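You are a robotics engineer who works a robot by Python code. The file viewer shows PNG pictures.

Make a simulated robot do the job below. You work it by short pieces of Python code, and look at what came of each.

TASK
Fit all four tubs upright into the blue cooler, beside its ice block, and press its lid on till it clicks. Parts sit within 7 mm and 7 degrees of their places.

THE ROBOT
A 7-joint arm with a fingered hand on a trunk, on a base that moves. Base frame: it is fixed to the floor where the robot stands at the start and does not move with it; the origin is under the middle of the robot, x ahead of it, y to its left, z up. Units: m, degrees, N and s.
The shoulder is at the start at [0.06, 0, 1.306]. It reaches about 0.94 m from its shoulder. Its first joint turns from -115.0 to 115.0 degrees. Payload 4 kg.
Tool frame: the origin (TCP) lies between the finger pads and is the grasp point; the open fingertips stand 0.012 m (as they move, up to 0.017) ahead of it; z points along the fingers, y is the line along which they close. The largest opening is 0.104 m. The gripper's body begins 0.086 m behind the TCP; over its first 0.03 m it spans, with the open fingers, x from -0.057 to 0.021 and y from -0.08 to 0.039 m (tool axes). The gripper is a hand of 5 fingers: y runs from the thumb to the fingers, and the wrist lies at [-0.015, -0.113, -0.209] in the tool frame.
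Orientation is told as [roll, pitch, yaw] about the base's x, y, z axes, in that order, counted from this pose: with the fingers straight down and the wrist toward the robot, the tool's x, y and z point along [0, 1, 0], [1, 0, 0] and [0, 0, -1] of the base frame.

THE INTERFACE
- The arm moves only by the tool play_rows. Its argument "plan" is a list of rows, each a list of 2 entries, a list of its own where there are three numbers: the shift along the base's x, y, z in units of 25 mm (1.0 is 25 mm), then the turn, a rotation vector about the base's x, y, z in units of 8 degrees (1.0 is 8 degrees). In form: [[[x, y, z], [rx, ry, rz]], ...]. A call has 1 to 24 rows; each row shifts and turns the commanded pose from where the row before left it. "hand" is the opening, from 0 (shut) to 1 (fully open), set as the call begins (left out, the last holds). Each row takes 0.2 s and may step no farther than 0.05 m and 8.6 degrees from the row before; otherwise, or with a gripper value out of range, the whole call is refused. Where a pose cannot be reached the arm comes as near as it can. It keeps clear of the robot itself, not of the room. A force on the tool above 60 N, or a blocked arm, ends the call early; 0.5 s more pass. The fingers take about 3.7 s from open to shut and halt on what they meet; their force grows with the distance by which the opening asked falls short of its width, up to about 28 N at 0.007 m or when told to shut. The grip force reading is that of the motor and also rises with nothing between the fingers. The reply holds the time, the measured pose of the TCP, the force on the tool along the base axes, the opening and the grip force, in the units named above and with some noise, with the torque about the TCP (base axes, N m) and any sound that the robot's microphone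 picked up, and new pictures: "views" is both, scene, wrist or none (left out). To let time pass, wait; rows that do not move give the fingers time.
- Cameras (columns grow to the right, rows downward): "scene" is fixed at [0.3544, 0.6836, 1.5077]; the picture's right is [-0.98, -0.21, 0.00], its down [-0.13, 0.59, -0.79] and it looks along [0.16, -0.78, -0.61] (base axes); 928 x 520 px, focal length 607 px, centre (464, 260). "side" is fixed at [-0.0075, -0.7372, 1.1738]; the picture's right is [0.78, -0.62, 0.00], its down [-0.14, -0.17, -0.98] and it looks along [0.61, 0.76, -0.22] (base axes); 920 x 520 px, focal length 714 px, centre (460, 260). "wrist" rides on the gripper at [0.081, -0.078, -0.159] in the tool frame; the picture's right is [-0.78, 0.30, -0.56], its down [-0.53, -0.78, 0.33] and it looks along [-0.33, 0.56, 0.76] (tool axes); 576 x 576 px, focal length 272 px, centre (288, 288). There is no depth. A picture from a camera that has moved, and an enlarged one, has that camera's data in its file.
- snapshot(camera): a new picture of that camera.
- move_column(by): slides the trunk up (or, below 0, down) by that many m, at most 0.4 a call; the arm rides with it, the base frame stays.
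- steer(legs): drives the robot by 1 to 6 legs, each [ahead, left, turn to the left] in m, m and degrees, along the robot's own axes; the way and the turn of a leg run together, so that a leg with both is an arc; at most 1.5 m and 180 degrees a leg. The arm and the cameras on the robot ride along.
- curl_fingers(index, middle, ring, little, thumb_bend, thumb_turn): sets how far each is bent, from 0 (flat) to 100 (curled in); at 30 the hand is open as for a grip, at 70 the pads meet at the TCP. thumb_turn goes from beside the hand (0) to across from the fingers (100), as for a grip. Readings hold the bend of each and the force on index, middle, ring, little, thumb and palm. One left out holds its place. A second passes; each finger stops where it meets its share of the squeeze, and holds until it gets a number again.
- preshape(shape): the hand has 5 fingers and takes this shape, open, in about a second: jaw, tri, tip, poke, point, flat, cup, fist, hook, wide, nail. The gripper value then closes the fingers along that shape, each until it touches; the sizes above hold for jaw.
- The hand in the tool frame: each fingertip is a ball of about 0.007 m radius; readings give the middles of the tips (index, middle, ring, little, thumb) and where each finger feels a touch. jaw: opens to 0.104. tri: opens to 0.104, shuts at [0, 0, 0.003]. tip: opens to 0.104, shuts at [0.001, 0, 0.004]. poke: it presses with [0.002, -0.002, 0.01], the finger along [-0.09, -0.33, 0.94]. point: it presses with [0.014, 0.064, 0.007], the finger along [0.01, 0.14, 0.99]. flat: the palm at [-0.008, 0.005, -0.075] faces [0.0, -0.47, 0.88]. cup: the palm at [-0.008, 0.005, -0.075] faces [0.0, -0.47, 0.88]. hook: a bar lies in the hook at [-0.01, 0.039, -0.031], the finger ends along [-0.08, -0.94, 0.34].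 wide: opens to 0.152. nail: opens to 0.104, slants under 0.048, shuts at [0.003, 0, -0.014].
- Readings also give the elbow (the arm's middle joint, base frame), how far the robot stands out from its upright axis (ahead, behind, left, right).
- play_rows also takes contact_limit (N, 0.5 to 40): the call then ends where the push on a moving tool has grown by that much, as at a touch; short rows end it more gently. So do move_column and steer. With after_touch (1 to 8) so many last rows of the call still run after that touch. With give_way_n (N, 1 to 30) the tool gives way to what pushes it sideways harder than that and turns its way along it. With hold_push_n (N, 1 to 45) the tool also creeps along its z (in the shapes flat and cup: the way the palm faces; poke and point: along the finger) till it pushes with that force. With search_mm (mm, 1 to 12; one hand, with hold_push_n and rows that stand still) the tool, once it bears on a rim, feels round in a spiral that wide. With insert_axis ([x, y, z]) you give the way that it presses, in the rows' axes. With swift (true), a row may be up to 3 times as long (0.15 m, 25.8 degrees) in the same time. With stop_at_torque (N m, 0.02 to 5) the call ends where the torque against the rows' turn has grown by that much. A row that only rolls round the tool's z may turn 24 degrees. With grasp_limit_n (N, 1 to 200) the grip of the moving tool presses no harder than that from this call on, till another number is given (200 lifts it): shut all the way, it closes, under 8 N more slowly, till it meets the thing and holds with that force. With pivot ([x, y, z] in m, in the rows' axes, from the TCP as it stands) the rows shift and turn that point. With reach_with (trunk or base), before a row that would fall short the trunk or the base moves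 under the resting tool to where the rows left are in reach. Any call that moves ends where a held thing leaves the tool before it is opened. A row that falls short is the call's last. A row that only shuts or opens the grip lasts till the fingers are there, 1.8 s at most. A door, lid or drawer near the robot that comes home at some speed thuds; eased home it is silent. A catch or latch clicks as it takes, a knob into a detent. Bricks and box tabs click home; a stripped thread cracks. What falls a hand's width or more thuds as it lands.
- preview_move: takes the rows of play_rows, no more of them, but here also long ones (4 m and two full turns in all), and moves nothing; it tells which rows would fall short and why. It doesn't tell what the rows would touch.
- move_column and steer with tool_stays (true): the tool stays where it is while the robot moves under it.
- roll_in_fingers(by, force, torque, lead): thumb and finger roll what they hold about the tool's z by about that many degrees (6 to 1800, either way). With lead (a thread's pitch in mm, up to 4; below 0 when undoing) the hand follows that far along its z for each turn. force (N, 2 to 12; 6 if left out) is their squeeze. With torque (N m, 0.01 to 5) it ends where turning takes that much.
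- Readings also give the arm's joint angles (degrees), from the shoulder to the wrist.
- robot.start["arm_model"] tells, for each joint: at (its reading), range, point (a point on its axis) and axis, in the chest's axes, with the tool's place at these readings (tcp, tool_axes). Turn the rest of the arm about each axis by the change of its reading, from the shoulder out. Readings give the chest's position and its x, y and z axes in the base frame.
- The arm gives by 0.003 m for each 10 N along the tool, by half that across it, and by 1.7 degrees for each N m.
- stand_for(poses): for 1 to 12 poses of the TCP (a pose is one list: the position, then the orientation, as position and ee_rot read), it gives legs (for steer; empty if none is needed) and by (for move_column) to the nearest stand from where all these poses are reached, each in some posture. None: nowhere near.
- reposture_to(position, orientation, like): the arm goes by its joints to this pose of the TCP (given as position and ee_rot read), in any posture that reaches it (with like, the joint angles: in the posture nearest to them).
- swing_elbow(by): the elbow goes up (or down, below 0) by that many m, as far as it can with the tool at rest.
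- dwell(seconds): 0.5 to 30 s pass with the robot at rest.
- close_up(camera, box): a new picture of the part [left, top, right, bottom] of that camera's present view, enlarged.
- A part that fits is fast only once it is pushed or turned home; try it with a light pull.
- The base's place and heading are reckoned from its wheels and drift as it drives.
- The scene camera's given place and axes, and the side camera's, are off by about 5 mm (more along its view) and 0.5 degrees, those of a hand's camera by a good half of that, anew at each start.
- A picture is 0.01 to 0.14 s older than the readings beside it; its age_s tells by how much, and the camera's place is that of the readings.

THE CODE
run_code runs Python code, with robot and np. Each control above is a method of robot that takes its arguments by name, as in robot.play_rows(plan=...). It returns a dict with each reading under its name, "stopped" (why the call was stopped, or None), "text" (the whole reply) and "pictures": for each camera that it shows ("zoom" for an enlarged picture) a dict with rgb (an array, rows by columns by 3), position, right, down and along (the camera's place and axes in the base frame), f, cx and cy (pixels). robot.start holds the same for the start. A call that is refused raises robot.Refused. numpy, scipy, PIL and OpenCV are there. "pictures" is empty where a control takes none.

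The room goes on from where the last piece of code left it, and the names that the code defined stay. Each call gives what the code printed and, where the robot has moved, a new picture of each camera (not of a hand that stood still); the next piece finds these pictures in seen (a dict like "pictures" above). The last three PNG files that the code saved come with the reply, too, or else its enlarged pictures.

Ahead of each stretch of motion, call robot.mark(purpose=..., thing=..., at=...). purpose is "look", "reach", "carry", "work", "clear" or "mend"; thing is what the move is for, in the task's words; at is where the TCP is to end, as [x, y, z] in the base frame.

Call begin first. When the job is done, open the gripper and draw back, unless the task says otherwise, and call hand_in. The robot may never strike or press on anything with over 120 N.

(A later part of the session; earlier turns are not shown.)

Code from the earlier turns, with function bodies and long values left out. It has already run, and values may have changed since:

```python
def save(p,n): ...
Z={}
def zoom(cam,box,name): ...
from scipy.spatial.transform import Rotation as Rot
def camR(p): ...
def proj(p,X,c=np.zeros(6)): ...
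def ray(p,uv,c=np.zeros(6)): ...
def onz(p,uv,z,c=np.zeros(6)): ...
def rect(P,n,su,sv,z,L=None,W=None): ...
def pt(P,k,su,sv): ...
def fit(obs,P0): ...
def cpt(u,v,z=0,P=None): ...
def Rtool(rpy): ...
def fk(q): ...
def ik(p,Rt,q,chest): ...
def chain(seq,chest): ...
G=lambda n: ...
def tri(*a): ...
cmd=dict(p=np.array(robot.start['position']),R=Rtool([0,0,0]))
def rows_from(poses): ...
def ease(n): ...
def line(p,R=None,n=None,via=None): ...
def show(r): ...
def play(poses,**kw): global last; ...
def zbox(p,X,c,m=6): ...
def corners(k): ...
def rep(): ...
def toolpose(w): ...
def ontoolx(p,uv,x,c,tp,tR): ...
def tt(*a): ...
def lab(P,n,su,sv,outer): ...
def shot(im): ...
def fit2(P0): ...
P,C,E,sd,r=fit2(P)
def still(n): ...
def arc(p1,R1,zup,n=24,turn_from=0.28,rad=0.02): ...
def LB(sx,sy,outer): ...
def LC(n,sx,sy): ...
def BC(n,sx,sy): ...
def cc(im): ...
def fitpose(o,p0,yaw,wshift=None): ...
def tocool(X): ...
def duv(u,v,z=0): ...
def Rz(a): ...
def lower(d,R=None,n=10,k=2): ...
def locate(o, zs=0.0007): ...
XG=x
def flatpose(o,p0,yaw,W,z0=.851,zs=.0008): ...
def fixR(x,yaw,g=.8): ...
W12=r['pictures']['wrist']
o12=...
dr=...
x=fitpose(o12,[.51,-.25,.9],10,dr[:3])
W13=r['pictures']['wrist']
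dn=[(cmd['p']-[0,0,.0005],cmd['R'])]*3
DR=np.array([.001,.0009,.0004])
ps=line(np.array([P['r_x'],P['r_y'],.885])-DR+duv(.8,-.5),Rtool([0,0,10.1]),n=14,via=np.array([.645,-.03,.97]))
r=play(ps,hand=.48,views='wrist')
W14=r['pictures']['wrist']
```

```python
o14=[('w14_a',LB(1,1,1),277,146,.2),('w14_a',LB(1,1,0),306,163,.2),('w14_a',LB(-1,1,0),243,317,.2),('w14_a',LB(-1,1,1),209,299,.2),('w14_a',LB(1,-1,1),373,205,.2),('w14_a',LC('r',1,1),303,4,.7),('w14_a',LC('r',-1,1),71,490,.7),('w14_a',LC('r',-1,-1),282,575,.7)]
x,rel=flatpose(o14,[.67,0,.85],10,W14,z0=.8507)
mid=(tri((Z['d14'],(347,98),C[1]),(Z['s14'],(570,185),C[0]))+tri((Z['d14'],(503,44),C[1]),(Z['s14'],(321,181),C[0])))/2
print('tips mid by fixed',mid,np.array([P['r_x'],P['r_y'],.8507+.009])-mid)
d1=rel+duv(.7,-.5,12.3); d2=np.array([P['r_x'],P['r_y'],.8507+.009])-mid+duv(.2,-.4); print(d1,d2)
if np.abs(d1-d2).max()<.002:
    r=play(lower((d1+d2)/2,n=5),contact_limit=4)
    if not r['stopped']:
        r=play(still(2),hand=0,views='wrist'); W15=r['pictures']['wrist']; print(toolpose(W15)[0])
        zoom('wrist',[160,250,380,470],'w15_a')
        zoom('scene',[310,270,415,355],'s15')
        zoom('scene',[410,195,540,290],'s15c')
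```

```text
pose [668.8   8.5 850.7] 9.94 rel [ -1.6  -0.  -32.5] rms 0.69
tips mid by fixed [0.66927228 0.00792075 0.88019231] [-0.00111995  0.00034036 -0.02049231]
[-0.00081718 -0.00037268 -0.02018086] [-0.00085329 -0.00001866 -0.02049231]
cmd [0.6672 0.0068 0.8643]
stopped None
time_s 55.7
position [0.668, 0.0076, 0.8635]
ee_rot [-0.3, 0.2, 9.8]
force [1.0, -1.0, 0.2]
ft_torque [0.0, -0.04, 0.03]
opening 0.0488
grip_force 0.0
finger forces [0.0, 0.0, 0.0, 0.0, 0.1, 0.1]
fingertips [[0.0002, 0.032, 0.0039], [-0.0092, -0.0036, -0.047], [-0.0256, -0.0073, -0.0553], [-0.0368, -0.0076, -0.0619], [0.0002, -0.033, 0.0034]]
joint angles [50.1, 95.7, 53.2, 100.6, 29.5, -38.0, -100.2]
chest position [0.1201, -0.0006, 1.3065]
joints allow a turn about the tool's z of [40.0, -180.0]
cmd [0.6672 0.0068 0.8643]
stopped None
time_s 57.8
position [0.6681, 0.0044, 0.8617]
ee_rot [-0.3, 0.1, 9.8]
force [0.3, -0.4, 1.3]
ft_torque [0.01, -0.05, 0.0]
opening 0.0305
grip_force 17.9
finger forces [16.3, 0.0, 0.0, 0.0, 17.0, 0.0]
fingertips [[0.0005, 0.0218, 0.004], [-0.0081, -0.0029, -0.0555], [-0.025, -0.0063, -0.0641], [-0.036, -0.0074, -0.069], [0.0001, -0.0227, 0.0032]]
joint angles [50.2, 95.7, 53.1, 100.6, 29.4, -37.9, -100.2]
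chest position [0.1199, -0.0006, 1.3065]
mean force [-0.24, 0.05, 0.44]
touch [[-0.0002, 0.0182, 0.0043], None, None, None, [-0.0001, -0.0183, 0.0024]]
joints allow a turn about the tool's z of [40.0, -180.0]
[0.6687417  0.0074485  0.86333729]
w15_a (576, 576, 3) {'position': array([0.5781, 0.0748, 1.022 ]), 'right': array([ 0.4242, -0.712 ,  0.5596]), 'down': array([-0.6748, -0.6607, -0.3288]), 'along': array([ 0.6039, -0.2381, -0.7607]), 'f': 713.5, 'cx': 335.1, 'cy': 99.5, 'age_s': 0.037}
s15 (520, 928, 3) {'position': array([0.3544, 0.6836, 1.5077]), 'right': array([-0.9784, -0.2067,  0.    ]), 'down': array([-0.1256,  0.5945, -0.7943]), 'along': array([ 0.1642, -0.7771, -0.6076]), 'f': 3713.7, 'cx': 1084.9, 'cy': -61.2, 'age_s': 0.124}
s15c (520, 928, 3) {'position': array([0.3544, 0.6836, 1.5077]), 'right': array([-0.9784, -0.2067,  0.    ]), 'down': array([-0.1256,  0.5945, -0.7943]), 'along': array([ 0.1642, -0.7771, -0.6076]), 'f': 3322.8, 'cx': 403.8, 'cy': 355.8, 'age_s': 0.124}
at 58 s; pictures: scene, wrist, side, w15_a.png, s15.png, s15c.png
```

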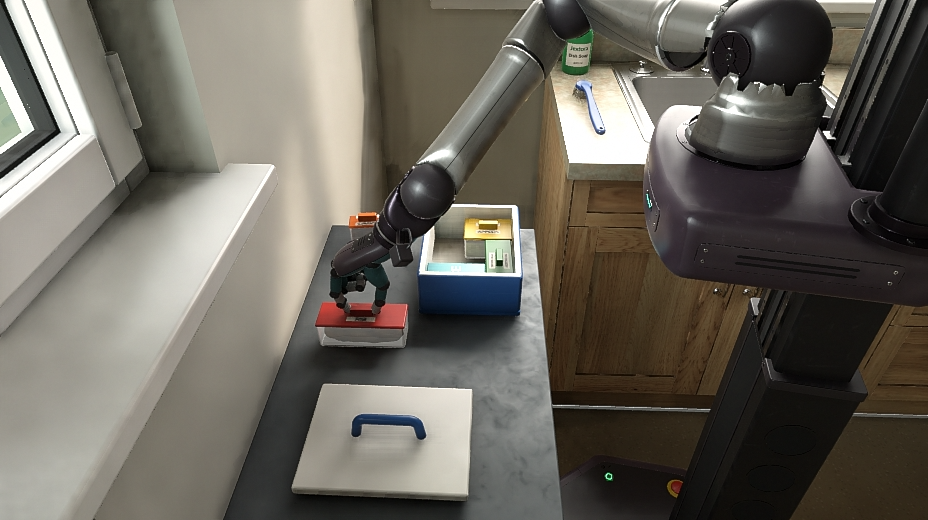

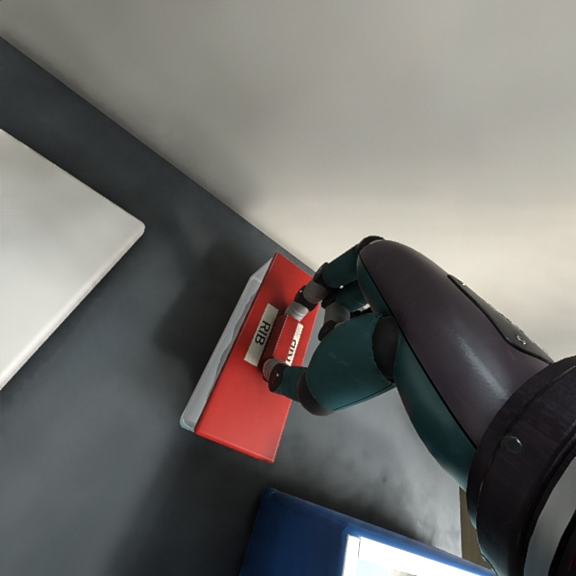

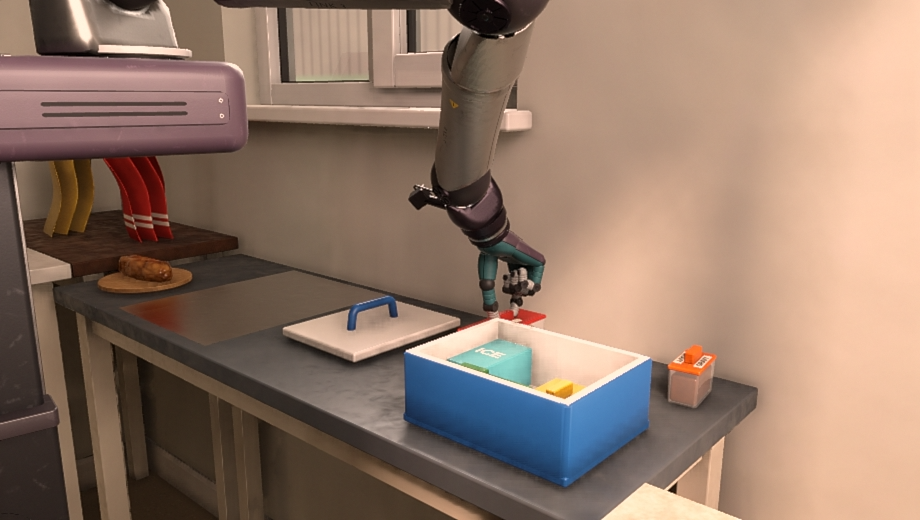

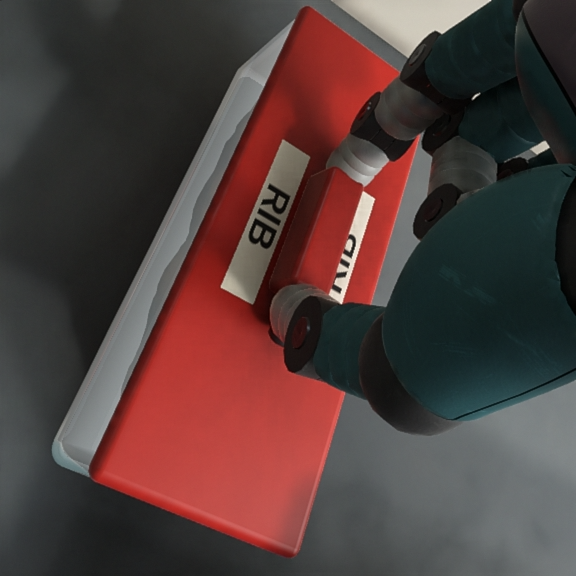

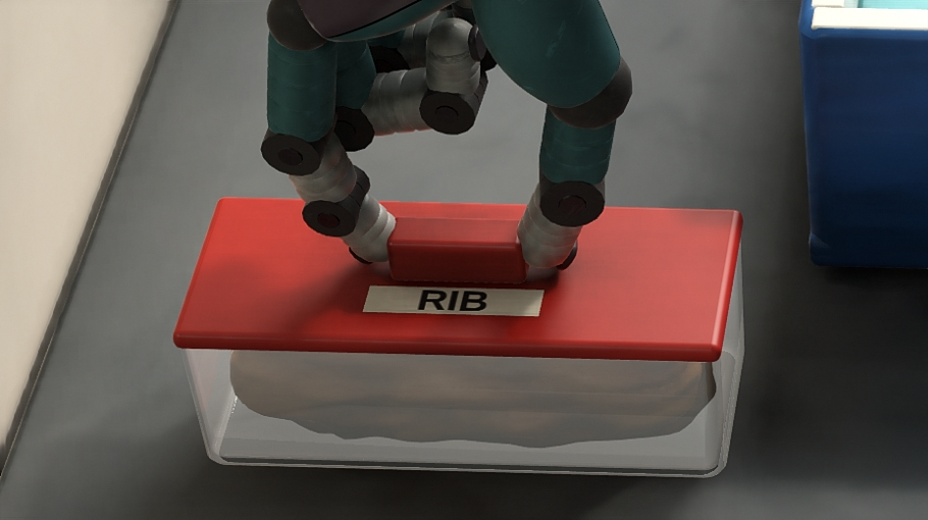

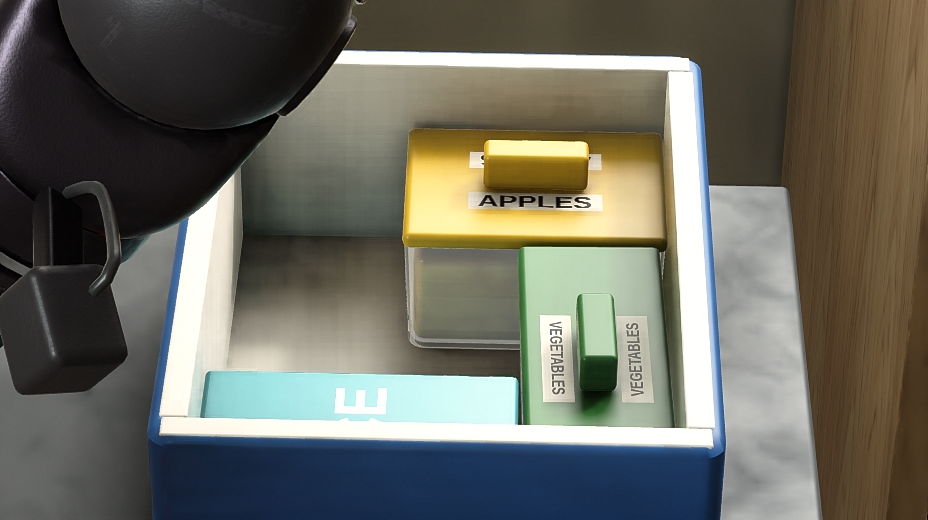

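```python
tR_=cpt(.1213,.073,.878)
robot.mark(purpose='carry',thing='red rib tub',at=list(map(float,tR_)))
ps=arc(np.r_[tR_[:2],.961]-[.002,.001,0]+duv(.5,.6),Rtool([0,0,100.1]),.977)
print(robot.preview_move(plan=rows_from(ps))['text'])
r=play(ps,views='wrist'); W16=r['pictures']['wrist']; print(toolpose(W16)[0],tR_)
zoom('wrist',[150,230,400,480],'w16_a')
zoom('scene',[400,165,500,260],'s16')
zoom('side',[480,270,660,400],'d16')
```

```text
every row is in reach
fingertips at the last pose, as now bent (base frame): [[0.573, -0.184, 0.956], [0.586, -0.207, 1.016], [0.603, -0.207, 1.024], [0.614, -0.206, 1.029], [0.581, -0.228, 0.957]]
cmd [ 0.5762 -0.2053  0.961 ]
stopped None
time_s 63.4
position [0.5763, -0.2078, 0.9599]
ee_rot [0.2, -0.3, 100.0]
force [0.1, 0.0, -3.1]
ft_torque [-0.02, -0.01, -0.01]
opening 0.03
grip_force 18.0
finger forces [16.5, 0.0, 0.0, 0.0, 16.5, 0.0]
fingertips [[0.0005, 0.0218, 0.004], [-0.0081, -0.0021, -0.0591], [-0.0253, -0.005, -0.065], [-0.0368, -0.0052, -0.0703], [0.0001, -0.0227, 0.0032]]
joint angles [42.4, 67.0, 10.0, 75.7, 17.0, 66.7, -147.1]
chest position [0.1192, -0.0002, 1.3058]
touch [[-0.0011, 0.0186, 0.0037], None, None, None, [0.0001, -0.0186, 0.0033]]
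joints allow a turn about the tool's z of [80.0, -90.0]
[ 0.57740236 -0.20699566  0.95911361] [ 0.57777402 -0.20497436  0.878     ]
w16_a (576, 576, 3) {'position': array([ 0.5116, -0.2989,  1.1177]), 'right': array([0.7147, 0.4233, 0.5569]), 'down': array([ 0.6606, -0.6703, -0.3383]), 'along': array([ 0.2301,  0.6096, -0.7586]), 'f': 627.8, 'cx': 318.0, 'cy': 133.6, 'age_s': 0.046}
s16 (520, 928, 3) {'position': array([0.3544, 0.6836, 1.5077]), 'right': array([-0.9784, -0.2067,  0.    ]), 'down': array([-0.1256,  0.5945, -0.7943]), 'along': array([ 0.1642, -0.7771, -0.6076]), 'f': 3322.8, 'cx': 540.6, 'cy': 520.0, 'age_s': 0.066}
d16 (520, 920, 3) {'position': array([-0.0075, -0.7372,  1.1738]), 'right': array([ 0.783, -0.622,  0.   ]), 'down': array([-0.1359, -0.1711, -0.9758]), 'along': array([ 0.6069,  0.7641, -0.2185]), 'f': 2857.4, 'cx': 20.0, 'cy': -40.0, 'age_s': 0.092}
at 63 s; pictures: scene, wrist, side, w16_a.png, s16.png, d16.png
```

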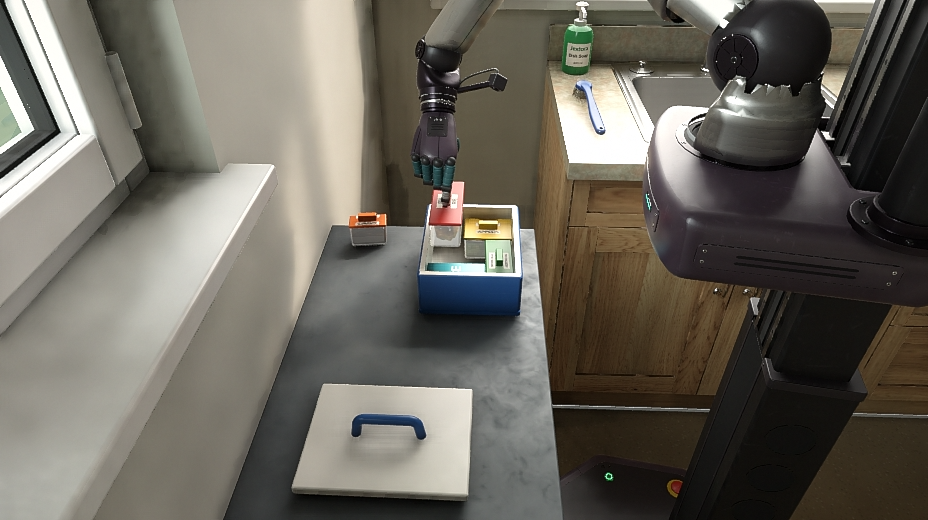

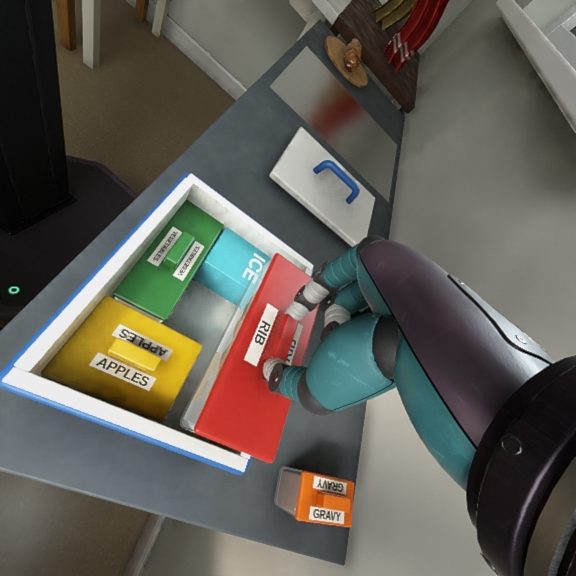

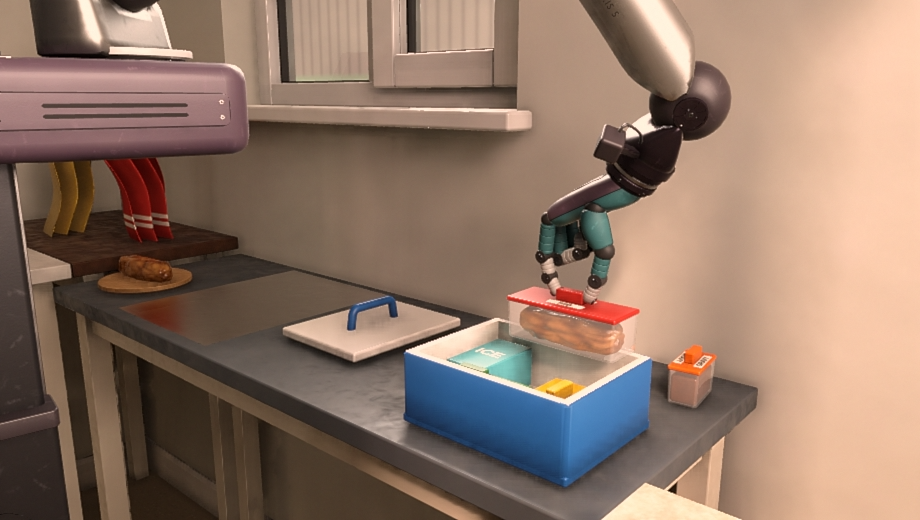

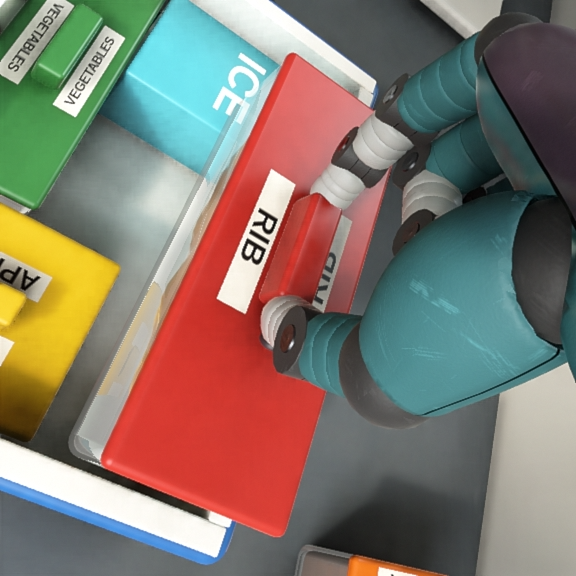

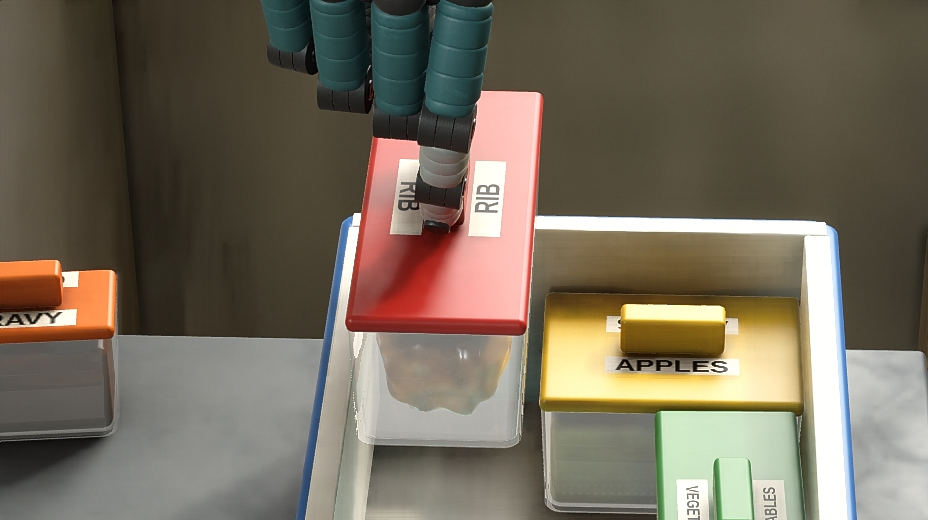

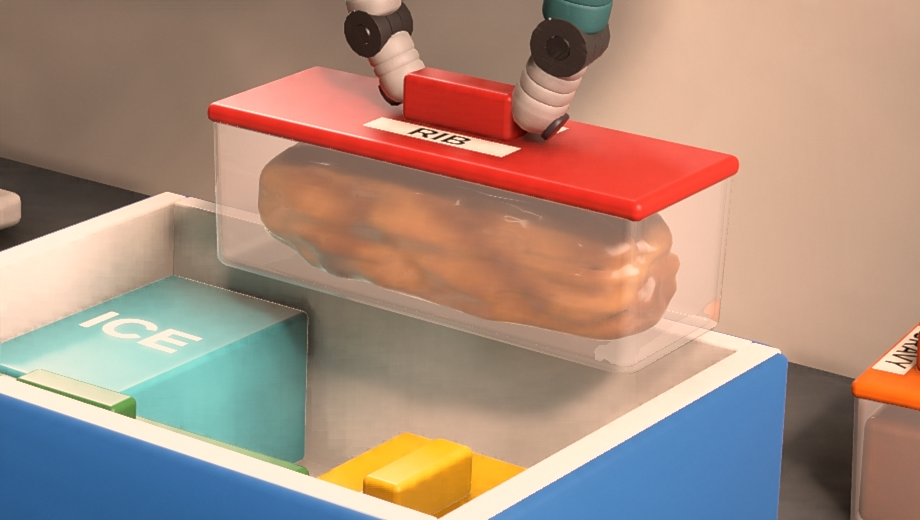

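```python
o16=[('w16_a',LB(1,1,1),271,169,.2),('w16_a',LB(1,1,0),295,184,.2),('w16_a',LB(-1,1,0),245,313,.2),('w16_a',LB(-1,1,1),217,298,.2),('w16_a',LB(1,-1,1),352,221,.2),
('w16_a',LC('r',1,1),289,50,.7),('w16_a',LC('r',-1,1),100,464,.7),('w16_a',LC('r',-1,-1),284,539,.7),
('s16',LB(1,1,1),500,237,.2),('s16',LB(1,1,0),468,236,.2),('s16',LB(-1,1,1),506,161,.2),('s16',LB(-1,1,0),475,161,.2),('s16',LB(1,-1,1),390,234,.2),('s16',LB(-1,-1,1),398,159,.2),
('s16',LC('r',1,1),527,323,.7),('s16',LC('r',-1,1),544,92,.7),('s16',LC('r',1,-1),346,320,.7),('s16',BC('r',1,1),514,448,1),('s16',BC('r',1,-1),363,444,1),
('d16',LB(1,1,1),362,125,.3),('d16',LB(1,1,0),384,117,.3),('d16',LB(-1,1,1),499,157,.3),('d16',LB(-1,1,0),521,148,.3),
('d16',LC('r',1,1),208,105,.7),('d16',LC('r',-1,1),638,205,.7),('d16',LC('r',-1,-1),739,156,.7),('d16',LC('r',1,-1),317,65,.7),('d16',BC('r',-1,1),629,373,1),('d16',BC('r',1,1),221,263,1),('d16',BC('r',-1,-1),717,326,1)]
def Gp(X): return XG[:3]+Rz(XG[5])@np.array(X)
dr=locate([('w16_a',pt(P,'c',1,-1),207,518,.5),(W16,pt(P,'c',-1,1),193,189,.5),(W16,pt(P,'c',-1,-1),29,372,.7),('w16_a',Gp(LB(1,-1,0)),104,26,.2),('w16_a',Gp(LB(1,-1,1)),125,38,.2),('w16_a',Gp(LB(-1,-1,1)),76,118,.2),('w16_a',Gp(LB(-1,-1,0)),52,105,.2),('w16_a',Gp(LB(-1,1,0)),17,84,.2)])
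x=fitpose(o16,[.58,-.2,.95],100,dr[:3]); print(tocool(x[:3]), tocool(x[:3]+Rot.from_euler('xyz',x[3:6],degrees=True).apply([0,0,-.05])))
X16=x
zoom('wrist',[268,450,364,546],'w16_o')
zoom('wrist',[90,215,270,395],'w16_m')
```

```text
drift [-0.   1.1  1.7] -0.23 [-0.3  0.9 -0.6 -6.2  0.1  1.   1.2 -0.1 -0.2  0.8 -1.4 -1.1  0.4 -1.
  0.6  0.2  2.5 -0.8]
pose [ 576.2 -206.   946.8] [ -0.55   0.06 100.08] wshift [0.4 0.9 0.9] rms 0.77
[119.6  72.3 946.8] [120.1  72.2 896.8]
w16_o (576, 576, 3) {'position': array([ 0.5116, -0.2989,  1.1177]), 'right': array([0.7147, 0.4233, 0.5569]), 'down': array([ 0.6606, -0.6703, -0.3383]), 'along': array([ 0.2301,  0.6096, -0.7586]), 'f': 1635.0, 'cx': 120.0, 'cy': -972.0, 'age_s': 0.046}
w16_m (576, 576, 3) {'position': array([ 0.5116, -0.2989,  1.1177]), 'right': array([0.7147, 0.4233, 0.5569]), 'down': array([ 0.6606, -0.6703, -0.3383]), 'along': array([ 0.2301,  0.6096, -0.7586]), 'f': 872.0, 'cx': 633.6, 'cy': 233.6, 'age_s': 0.046}
at 63 s; pictures: w16_o.png, w16_m.png
```

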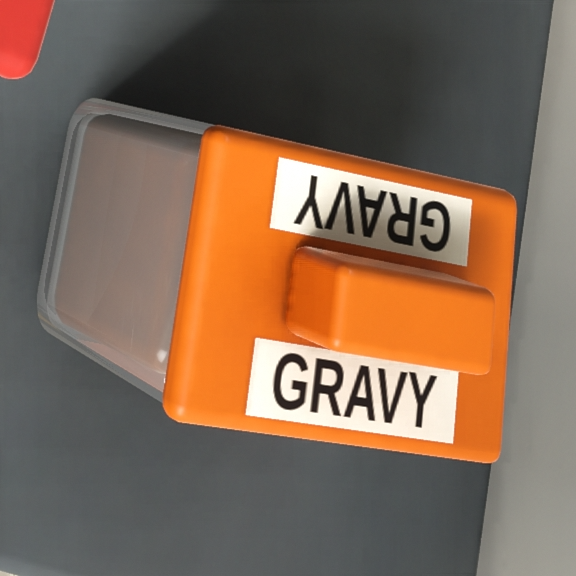

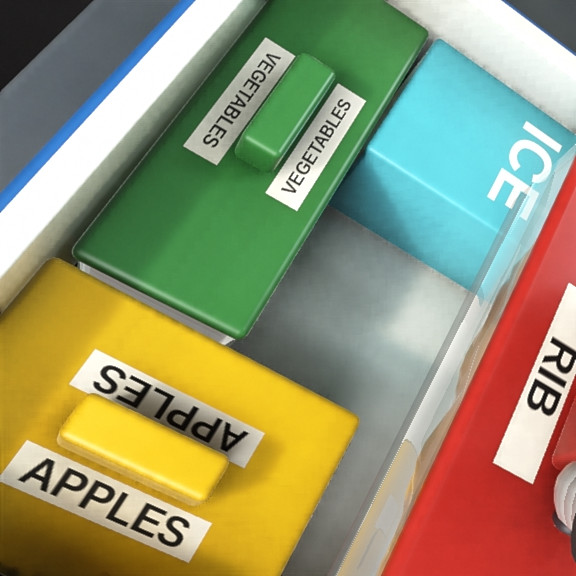

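```python
for uv in [(362,420),(49,257),(369,148),(437,39),(243,338),(73,255)]: print(uv,tocool(onz(Z['w16_m'],uv,.8650-x[8],C[2])+x[6:]))
oo=[onz(Z['w16_o'],uv,.8507-x[8],C[2])+x[6:] for uv in [(279,157),(472,199),(453,444),(246,414)]]
print(np.mean(oo,0),np.linalg.norm(oo[0]-oo[1]),np.linalg.norm(oo[2]-oo[1]),np.degrees(np.arctan2(*(oo[1]-oo[0])[[1,0]])))
oo=[onz(Z['w16_o'],uv,z-x[8],C[2]) for uv,z in [((183,270),.8478),((509,328),.8495)]]; print(np.linalg.norm((oo[0]-oo[1])[:2]))
r=play(lower(duv(1.7,.7,-50),fixR(x,100.05,.6)),contact_limit=3,views='wrist'); W17=r['pictures']['wrist']; print(toolpose(W17)[0])
zoom('wrist',[130,220,410,500],'w17_a')
zoom('scene',[400,195,500,280],'s17')
zoom('side',[480,305,660,405],'d17')
```

```text
(362, 420) [ 90.5  68.8 865. ]
(49, 257) [  1.1  68.2 865. ]
(369, 148) [ 51.6 146.2 865. ]
(437, 39) [ 50.9 199.4 865. ]
(243, 338) [ 50.9  73.3 865. ]
(73, 255) [  5.   71.5 865. ]
[ 0.75195105 -0.25456299  0.8507    ] 0.046212643503063366 0.035264820280039764 16.872747342642636
0.07365098721851962
cmd [ 0.5777 -0.2043  0.911 ]
stopped None
time_s 66.1
position [0.5783, -0.2063, 0.9086]
ee_rot [0.3, -0.3, 100.0]
force [0.6, 0.1, -2.7]
ft_torque [0.0, 0.02, 0.01]
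opening 0.03
grip_force 17.9
finger forces [16.5, 0.1, 0.0, 0.1, 16.4, 0.0]
fingertips [[0.0005, 0.0218, 0.004], [-0.0081, -0.0021, -0.0591], [-0.0253, -0.005, -0.065], [-0.0368, -0.0052, -0.0703], [0.0001, -0.0227, 0.0032]]
joint angles [42.1, 74.0, 10.1, 71.4, 16.4, 64.1, -147.9]
chest position [0.1193, -0.0002, 1.3058]
touch [[0.0002, 0.0179, 0.0044], None, None, None, [0.0003, -0.0183, 0.0027]]
joints allow a turn about the tool's z of [140.0, -90.0]
[ 0.57976448 -0.20452453  0.9083655 ]
w17_a (576, 576, 3) {'position': array([ 0.514 , -0.2962,  1.0671]), 'right': array([0.7157, 0.4229, 0.5559]), 'down': array([ 0.6594, -0.6714, -0.3382]), 'along': array([ 0.23  ,  0.6086, -0.7594]), 'f': 560.6, 'cx': 325.0, 'cy': 139.9, 'age_s': 0.043}
s17 (520, 928, 3) {'position': array([0.3544, 0.6836, 1.5077]), 'right': array([-0.9784, -0.2067,  0.    ]), 'down': array([-0.1256,  0.5945, -0.7943]), 'along': array([ 0.1642, -0.7771, -0.6076]), 'f': 3713.7, 'cx': 549.6, 'cy': 397.6, 'age_s': 0.097}
d17 (520, 920, 3) {'position': array([-0.0075, -0.7372,  1.1738]), 'right': array([ 0.783, -0.622,  0.   ]), 'down': array([-0.1359, -0.1711, -0.9758]), 'along': array([ 0.6069,  0.7641, -0.2185]), 'f': 3651.1, 'cx': -102.2, 'cy': -225.6, 'age_s': 0.123}
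at 66 s; pictures: scene, wrist, side, w17_a.png, s17.png, d17.png
```

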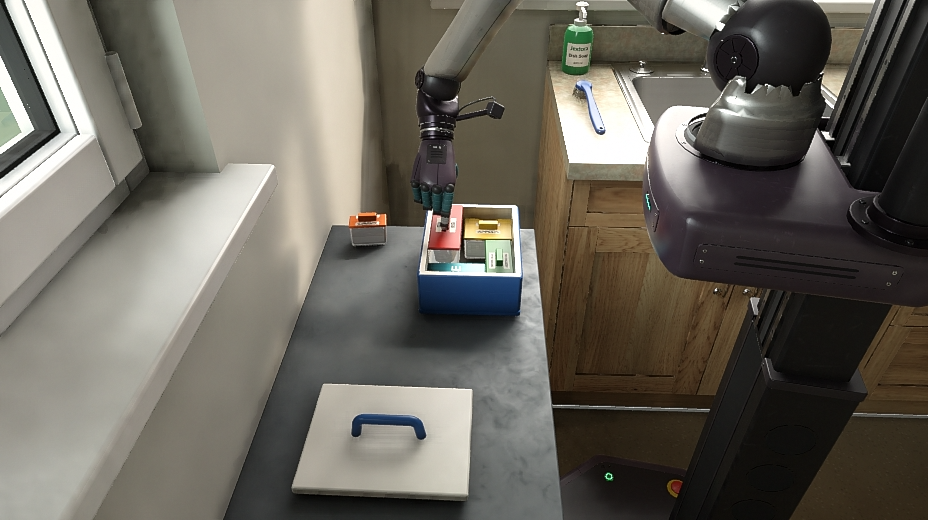

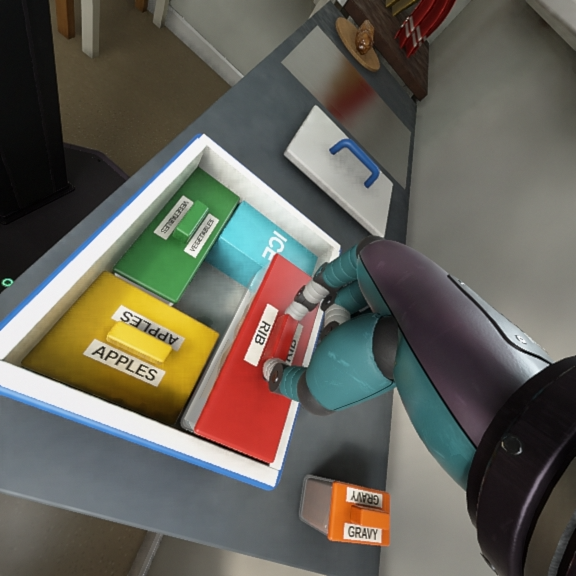

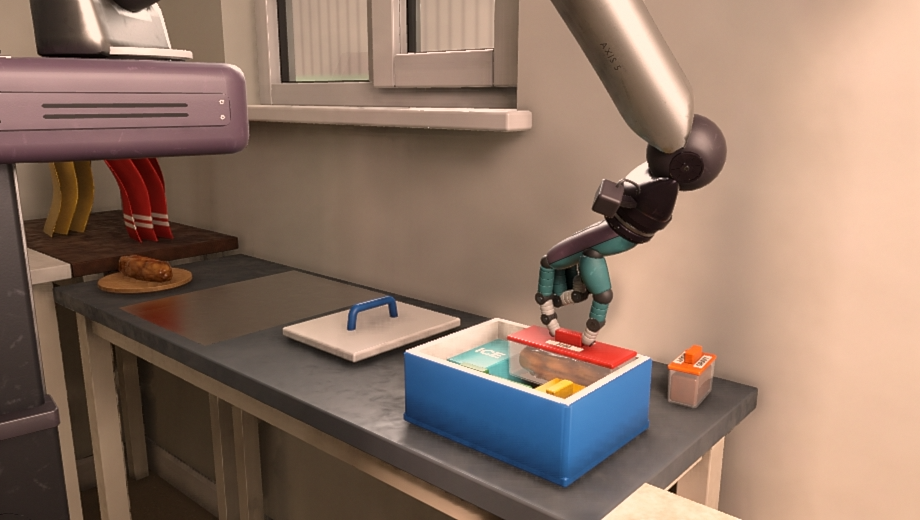

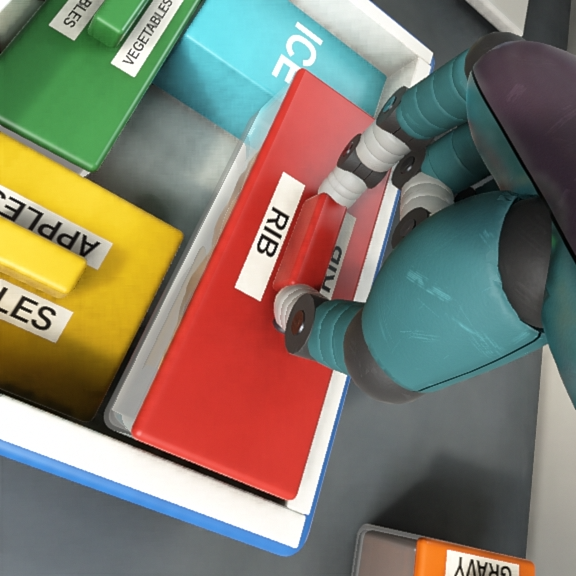

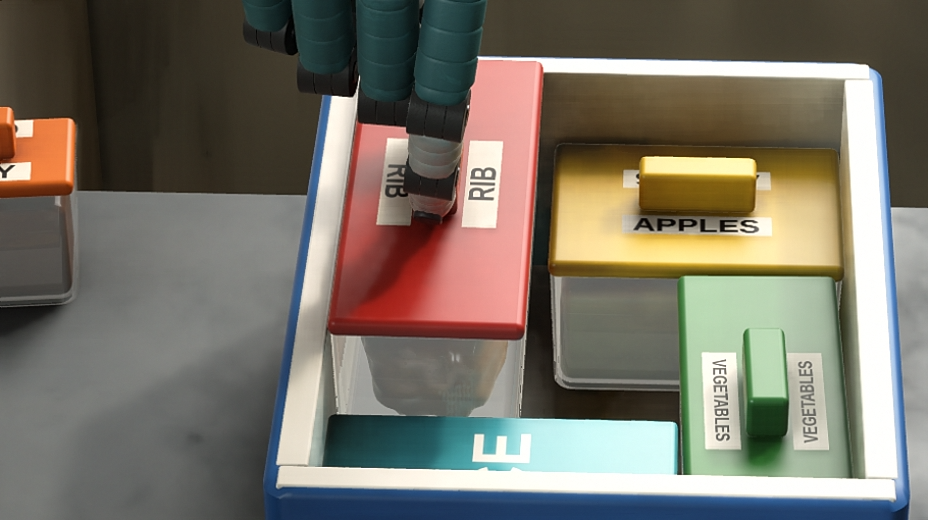

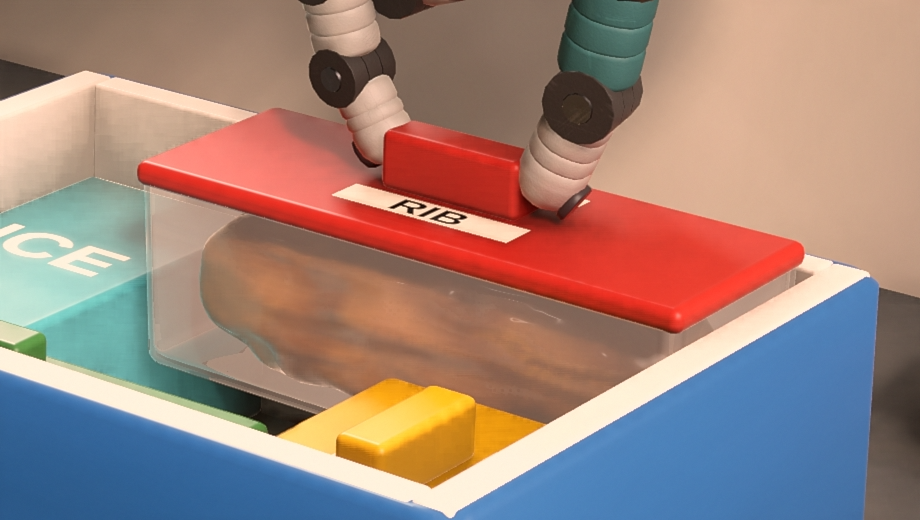

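```python
o17=[('w17_a',LB(1,1,1),283,171,.2),('w17_a',LB(1,1,0),305,185,.2),('w17_a',LB(-1,1,0),259,301,.2),('w17_a',LB(-1,1,1),234,287,.2),('w17_a',LB(1,-1,1),356,218,.2),
('w17_a',LC('r',1,1),300,65,.7),('w17_a',LC('r',-1,1),130,435,.7),('w17_a',LC('r',-1,-1),295,502,.7),
('s17',LB(1,1,1),496,228,.2),('s17',LB(1,1,0),461,228,.2),('s17',LB(-1,1,1),503,141,.2),('s17',LB(-1,1,0),469,140,.2),('s17',LB(1,-1,1),376,225,.2),('s17',LB(-1,-1,1),386,138,.2),
('s17',LC('r',1,1),525,327,.7),('s17',LC('r',-1,1),544,62,.7),('s17',LC('r',1,-1),327,322,.7),
('d17',LB(1,1,1),331,195,.3),('d17',LB(1,1,0),357,183,.3),('d17',LB(-1,1,1),504,243,.3),('d17',LB(-1,1,0),531,230,.3),
('d17',LC('r',1,1),137,164,.7),('d17',LC('r',-1,1),677,314,.7),('d17',LC('r',-1,-1),805,243,.7),('d17',LC('r',1,-1),274,106,.7),('d17',BC('r',1,1),153,360,1)]
dr=locate([('w17_a',pt(P,'c',1,-1),280,504,.6),('w17_a',pt(P,'c',1,1),416,59,.6),(W17,pt(P,'c',-1,-1),20,365,.7),('w17_a',Gp(LB(-1,-1,1)),135,77,.2),('w17_a',Gp(LB(-1,-1,0)),110,62,.2),('w17_a',Gp(LB(-1,1,0)),73,40,.2),('w17_a',Gp(LB(-1,1,1)),49,25,.2)])
x=fitpose(o17,[.58,-.2,.9],100,dr[:3]); c=tocool(x[:3]); print(c)
d=np.array([121.6,73.1])-c[:2]
if abs(d).max()<2 and abs(x[5]-100.05)<1:
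    r=play(lower(duv(*d,864.3-c[2]),fixR(x,100.05,.5),n=9),contact_limit=3.5,views='wrist'); W18=r['pictures']['wrist']; print(toolpose(W18)[0])
    zoom('wrist',[130,200,410,480],'w18_a')
    zoom('scene',[400,195,500,280],'s18')
    zoom('side',[480,305,660,405],'d18')
```

```text
drift [ 0.7 -0.5  2.7] -0.06 [  2.3   0.3   0.   -1.8 -16.7  -4.8  -1.6   0.2   0.6   0.9   1.4   0.3
  -0.2  -0.4   3.8  -0.2]
pose [ 578.7 -204.5  896.8] [-0.49 -0.06 99.95] wshift [0.7 0.1 1.5] rms 0.66
[122.3  73.3 896.8]
cmd [ 0.5785 -0.2063  0.8782]
stopped stopped in row 9: the force on the tool changed by as much as was asked; the commanded pose now lies on the row's line, as far along as the tool got
time_s 68.9
position [0.5785, -0.2063, 0.8782]
ee_rot [0.6, -0.3, 100.0]
force [0.4, -0.5, -0.7]
ft_torque [-0.03, 0.01, 0.01]
opening 0.03
grip_force 18.7
finger forces [16.8, 0.0, 0.0, 0.0, 17.1, 0.0]
fingertips [[0.0005, 0.0218, 0.004], [-0.0081, -0.0021, -0.0591], [-0.0253, -0.005, -0.065], [-0.0368, -0.0052, -0.0703], [0.0001, -0.0227, 0.0032]]
joint angles [41.9, 78.5, 10.0, 68.1, 15.8, 63.3, -148.1]
chest position [0.1191, -0.0002, 1.3058]
touch [[0.0008, 0.0179, 0.0045], None, None, None, [-0.0001, -0.0177, 0.003]]
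joints allow a turn about the tool's z of [130.0, -80.0]
stopped in row 9 the force on the tool changed by as much as was asked; the commanded pose now lies on the row's line, as far along as the tool got
[ 0.57831032 -0.20647052  0.87841032]
w18_a (576, 576, 3) {'position': array([ 0.5138, -0.2979,  1.0378]), 'right': array([0.7199, 0.4239, 0.5495]), 'down': array([ 0.6568, -0.6719, -0.3424]), 'along': array([ 0.2241,  0.6074, -0.7621]), 'f': 560.6, 'cx': 325.0, 'cy': 181.0, 'age_s': 0.044}
s18 (520, 928, 3) {'position': array([0.3544, 0.6836, 1.5077]), 'right': array([-0.9784, -0.2067,  0.    ]), 'down': array([-0.1256,  0.5945, -0.7943]), 'along': array([ 0.1642, -0.7771, -0.6076]), 'f': 3713.7, 'cx': 549.6, 'cy': 397.6, 'age_s': 0.097}
d18 (520, 920, 3) {'position': array([-0.0075, -0.7372,  1.1738]), 'right': array([ 0.783, -0.622,  0.   ]), 'down': array([-0.1359, -0.1711, -0.9758]), 'along': array([ 0.6069,  0.7641, -0.2185]), 'f': 3651.1, 'cx': -102.2, 'cy': -225.6, 'age_s': 0.124}
at 69 s; pictures: scene, wrist, side, w18_a.png, s18.png, d18.png
```

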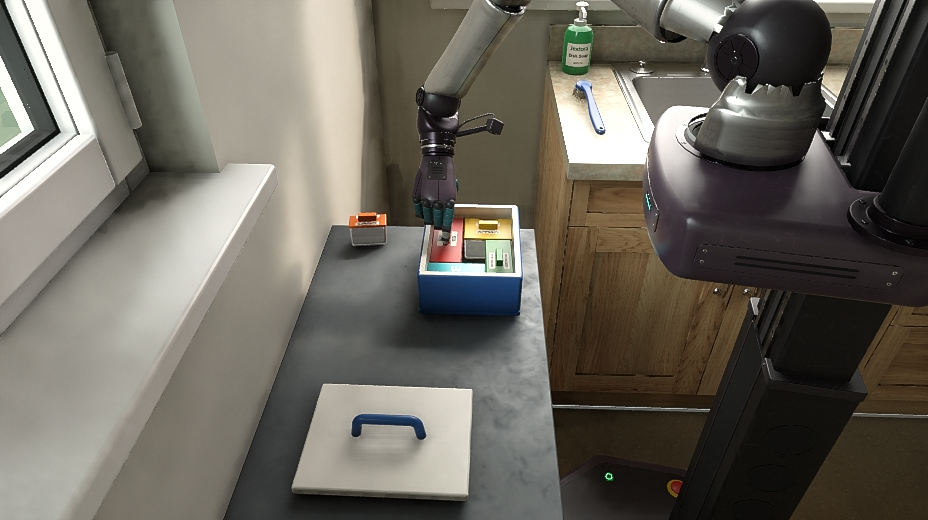

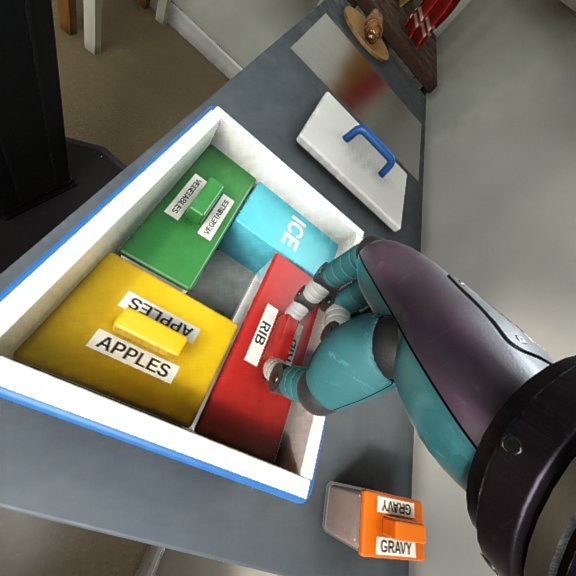

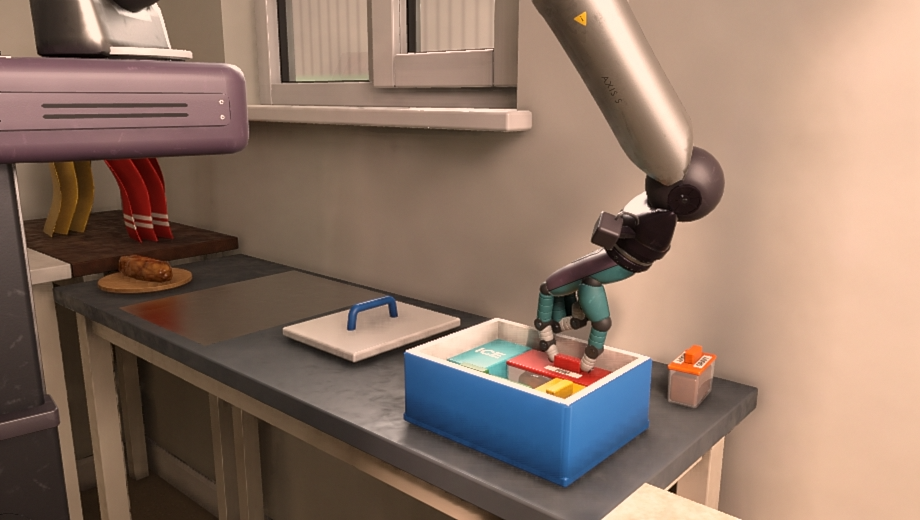

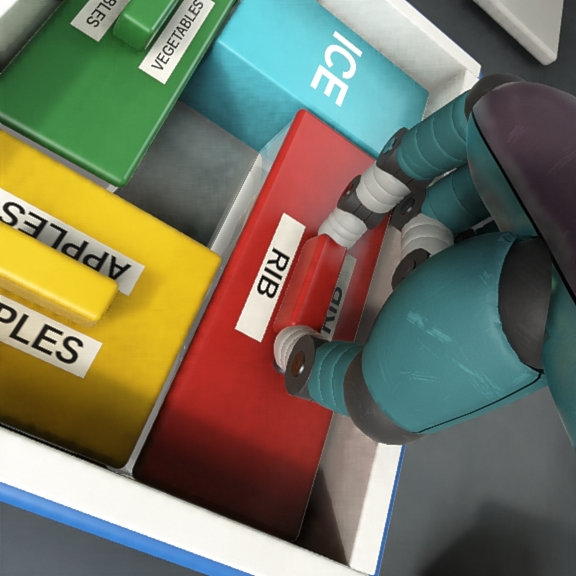

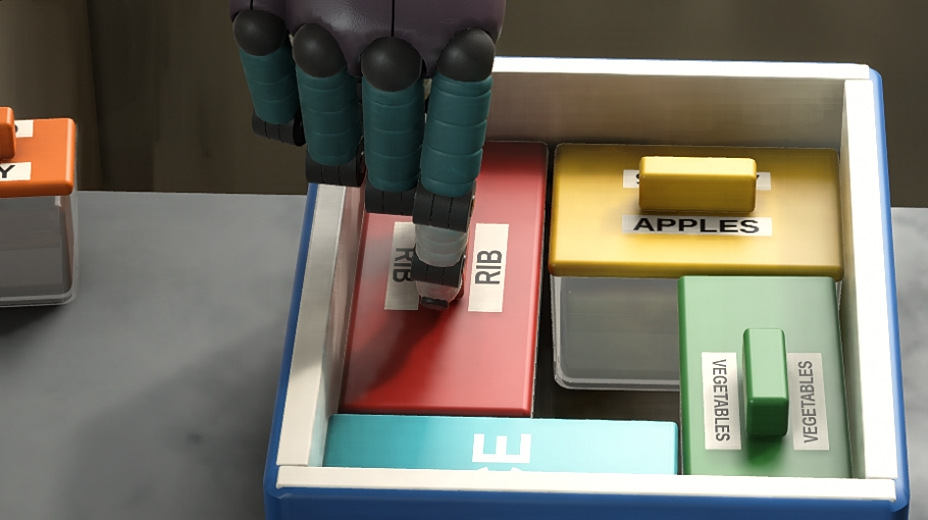

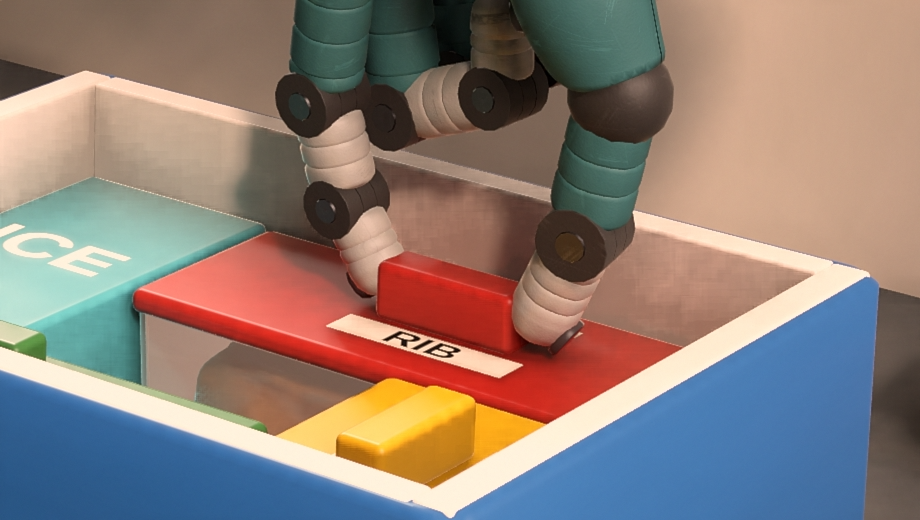

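```python
print('red',[tocool(onz(Z['s18'],uv,.8663,C[0])) for uv in [(502,312),(384,310),(509,224),(394,222)]])
print('yellow',[tocool(onz(Z['s18'],uv,.8663,C[0])) for uv in [(622,233),(772,236),(623,170),(771,172)]])
print('ice',[tocool(onz(Z['s18'],uv,P['i_z'],C[0])) for uv in [(560,419),(670,421)]])
zoom('wrist',[160,200,310,350],'w18_m')
ps=[(cmd['p']+[0,0,.02],cmd['R']),(cmd['p']+[0,0,.045],cmd['R']),(np.array([.7507,-.2552,.885]),Rtool([0,0,16.9]))]
print(robot.preview_move(plan=rows_from(ps))['text'])
```

```text
red [array([103.3,  96.1, 866.3]), array([138.3,  96.2, 866.3]), array([103.2,  50. , 866.3]), array([138.5,  50.1, 866.3])]
yellow [array([ 68.5,  53.7, 866.3]), array([ 22.7,  53.8, 866.3]), array([ 68.9,  19. , 866.3]), array([ 22.6,  18.6, 866.3])]
ice [array([ 84.4, 145.5, 864.7]), array([ 52.9, 145.4, 864.7])]
w18_m (576, 576, 3) {'position': array([ 0.5138, -0.2979,  1.0378]), 'right': array([0.7199, 0.4239, 0.5495]), 'down': array([ 0.6568, -0.6719, -0.3424]), 'along': array([ 0.2241,  0.6074, -0.7621]), 'f': 1046.4, 'cx': 491.5, 'cy': 337.9, 'age_s': 0.044}
every row is in reach
fingertips at the last pose, as now bent (base frame): [[0.771, -0.248, 0.88], [0.751, -0.262, 0.944], [0.753, -0.279, 0.95], [0.757, -0.291, 0.955], [0.728, -0.261, 0.882]]
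at 69 s; pictures: scene, wrist, side, w18_m.png
```

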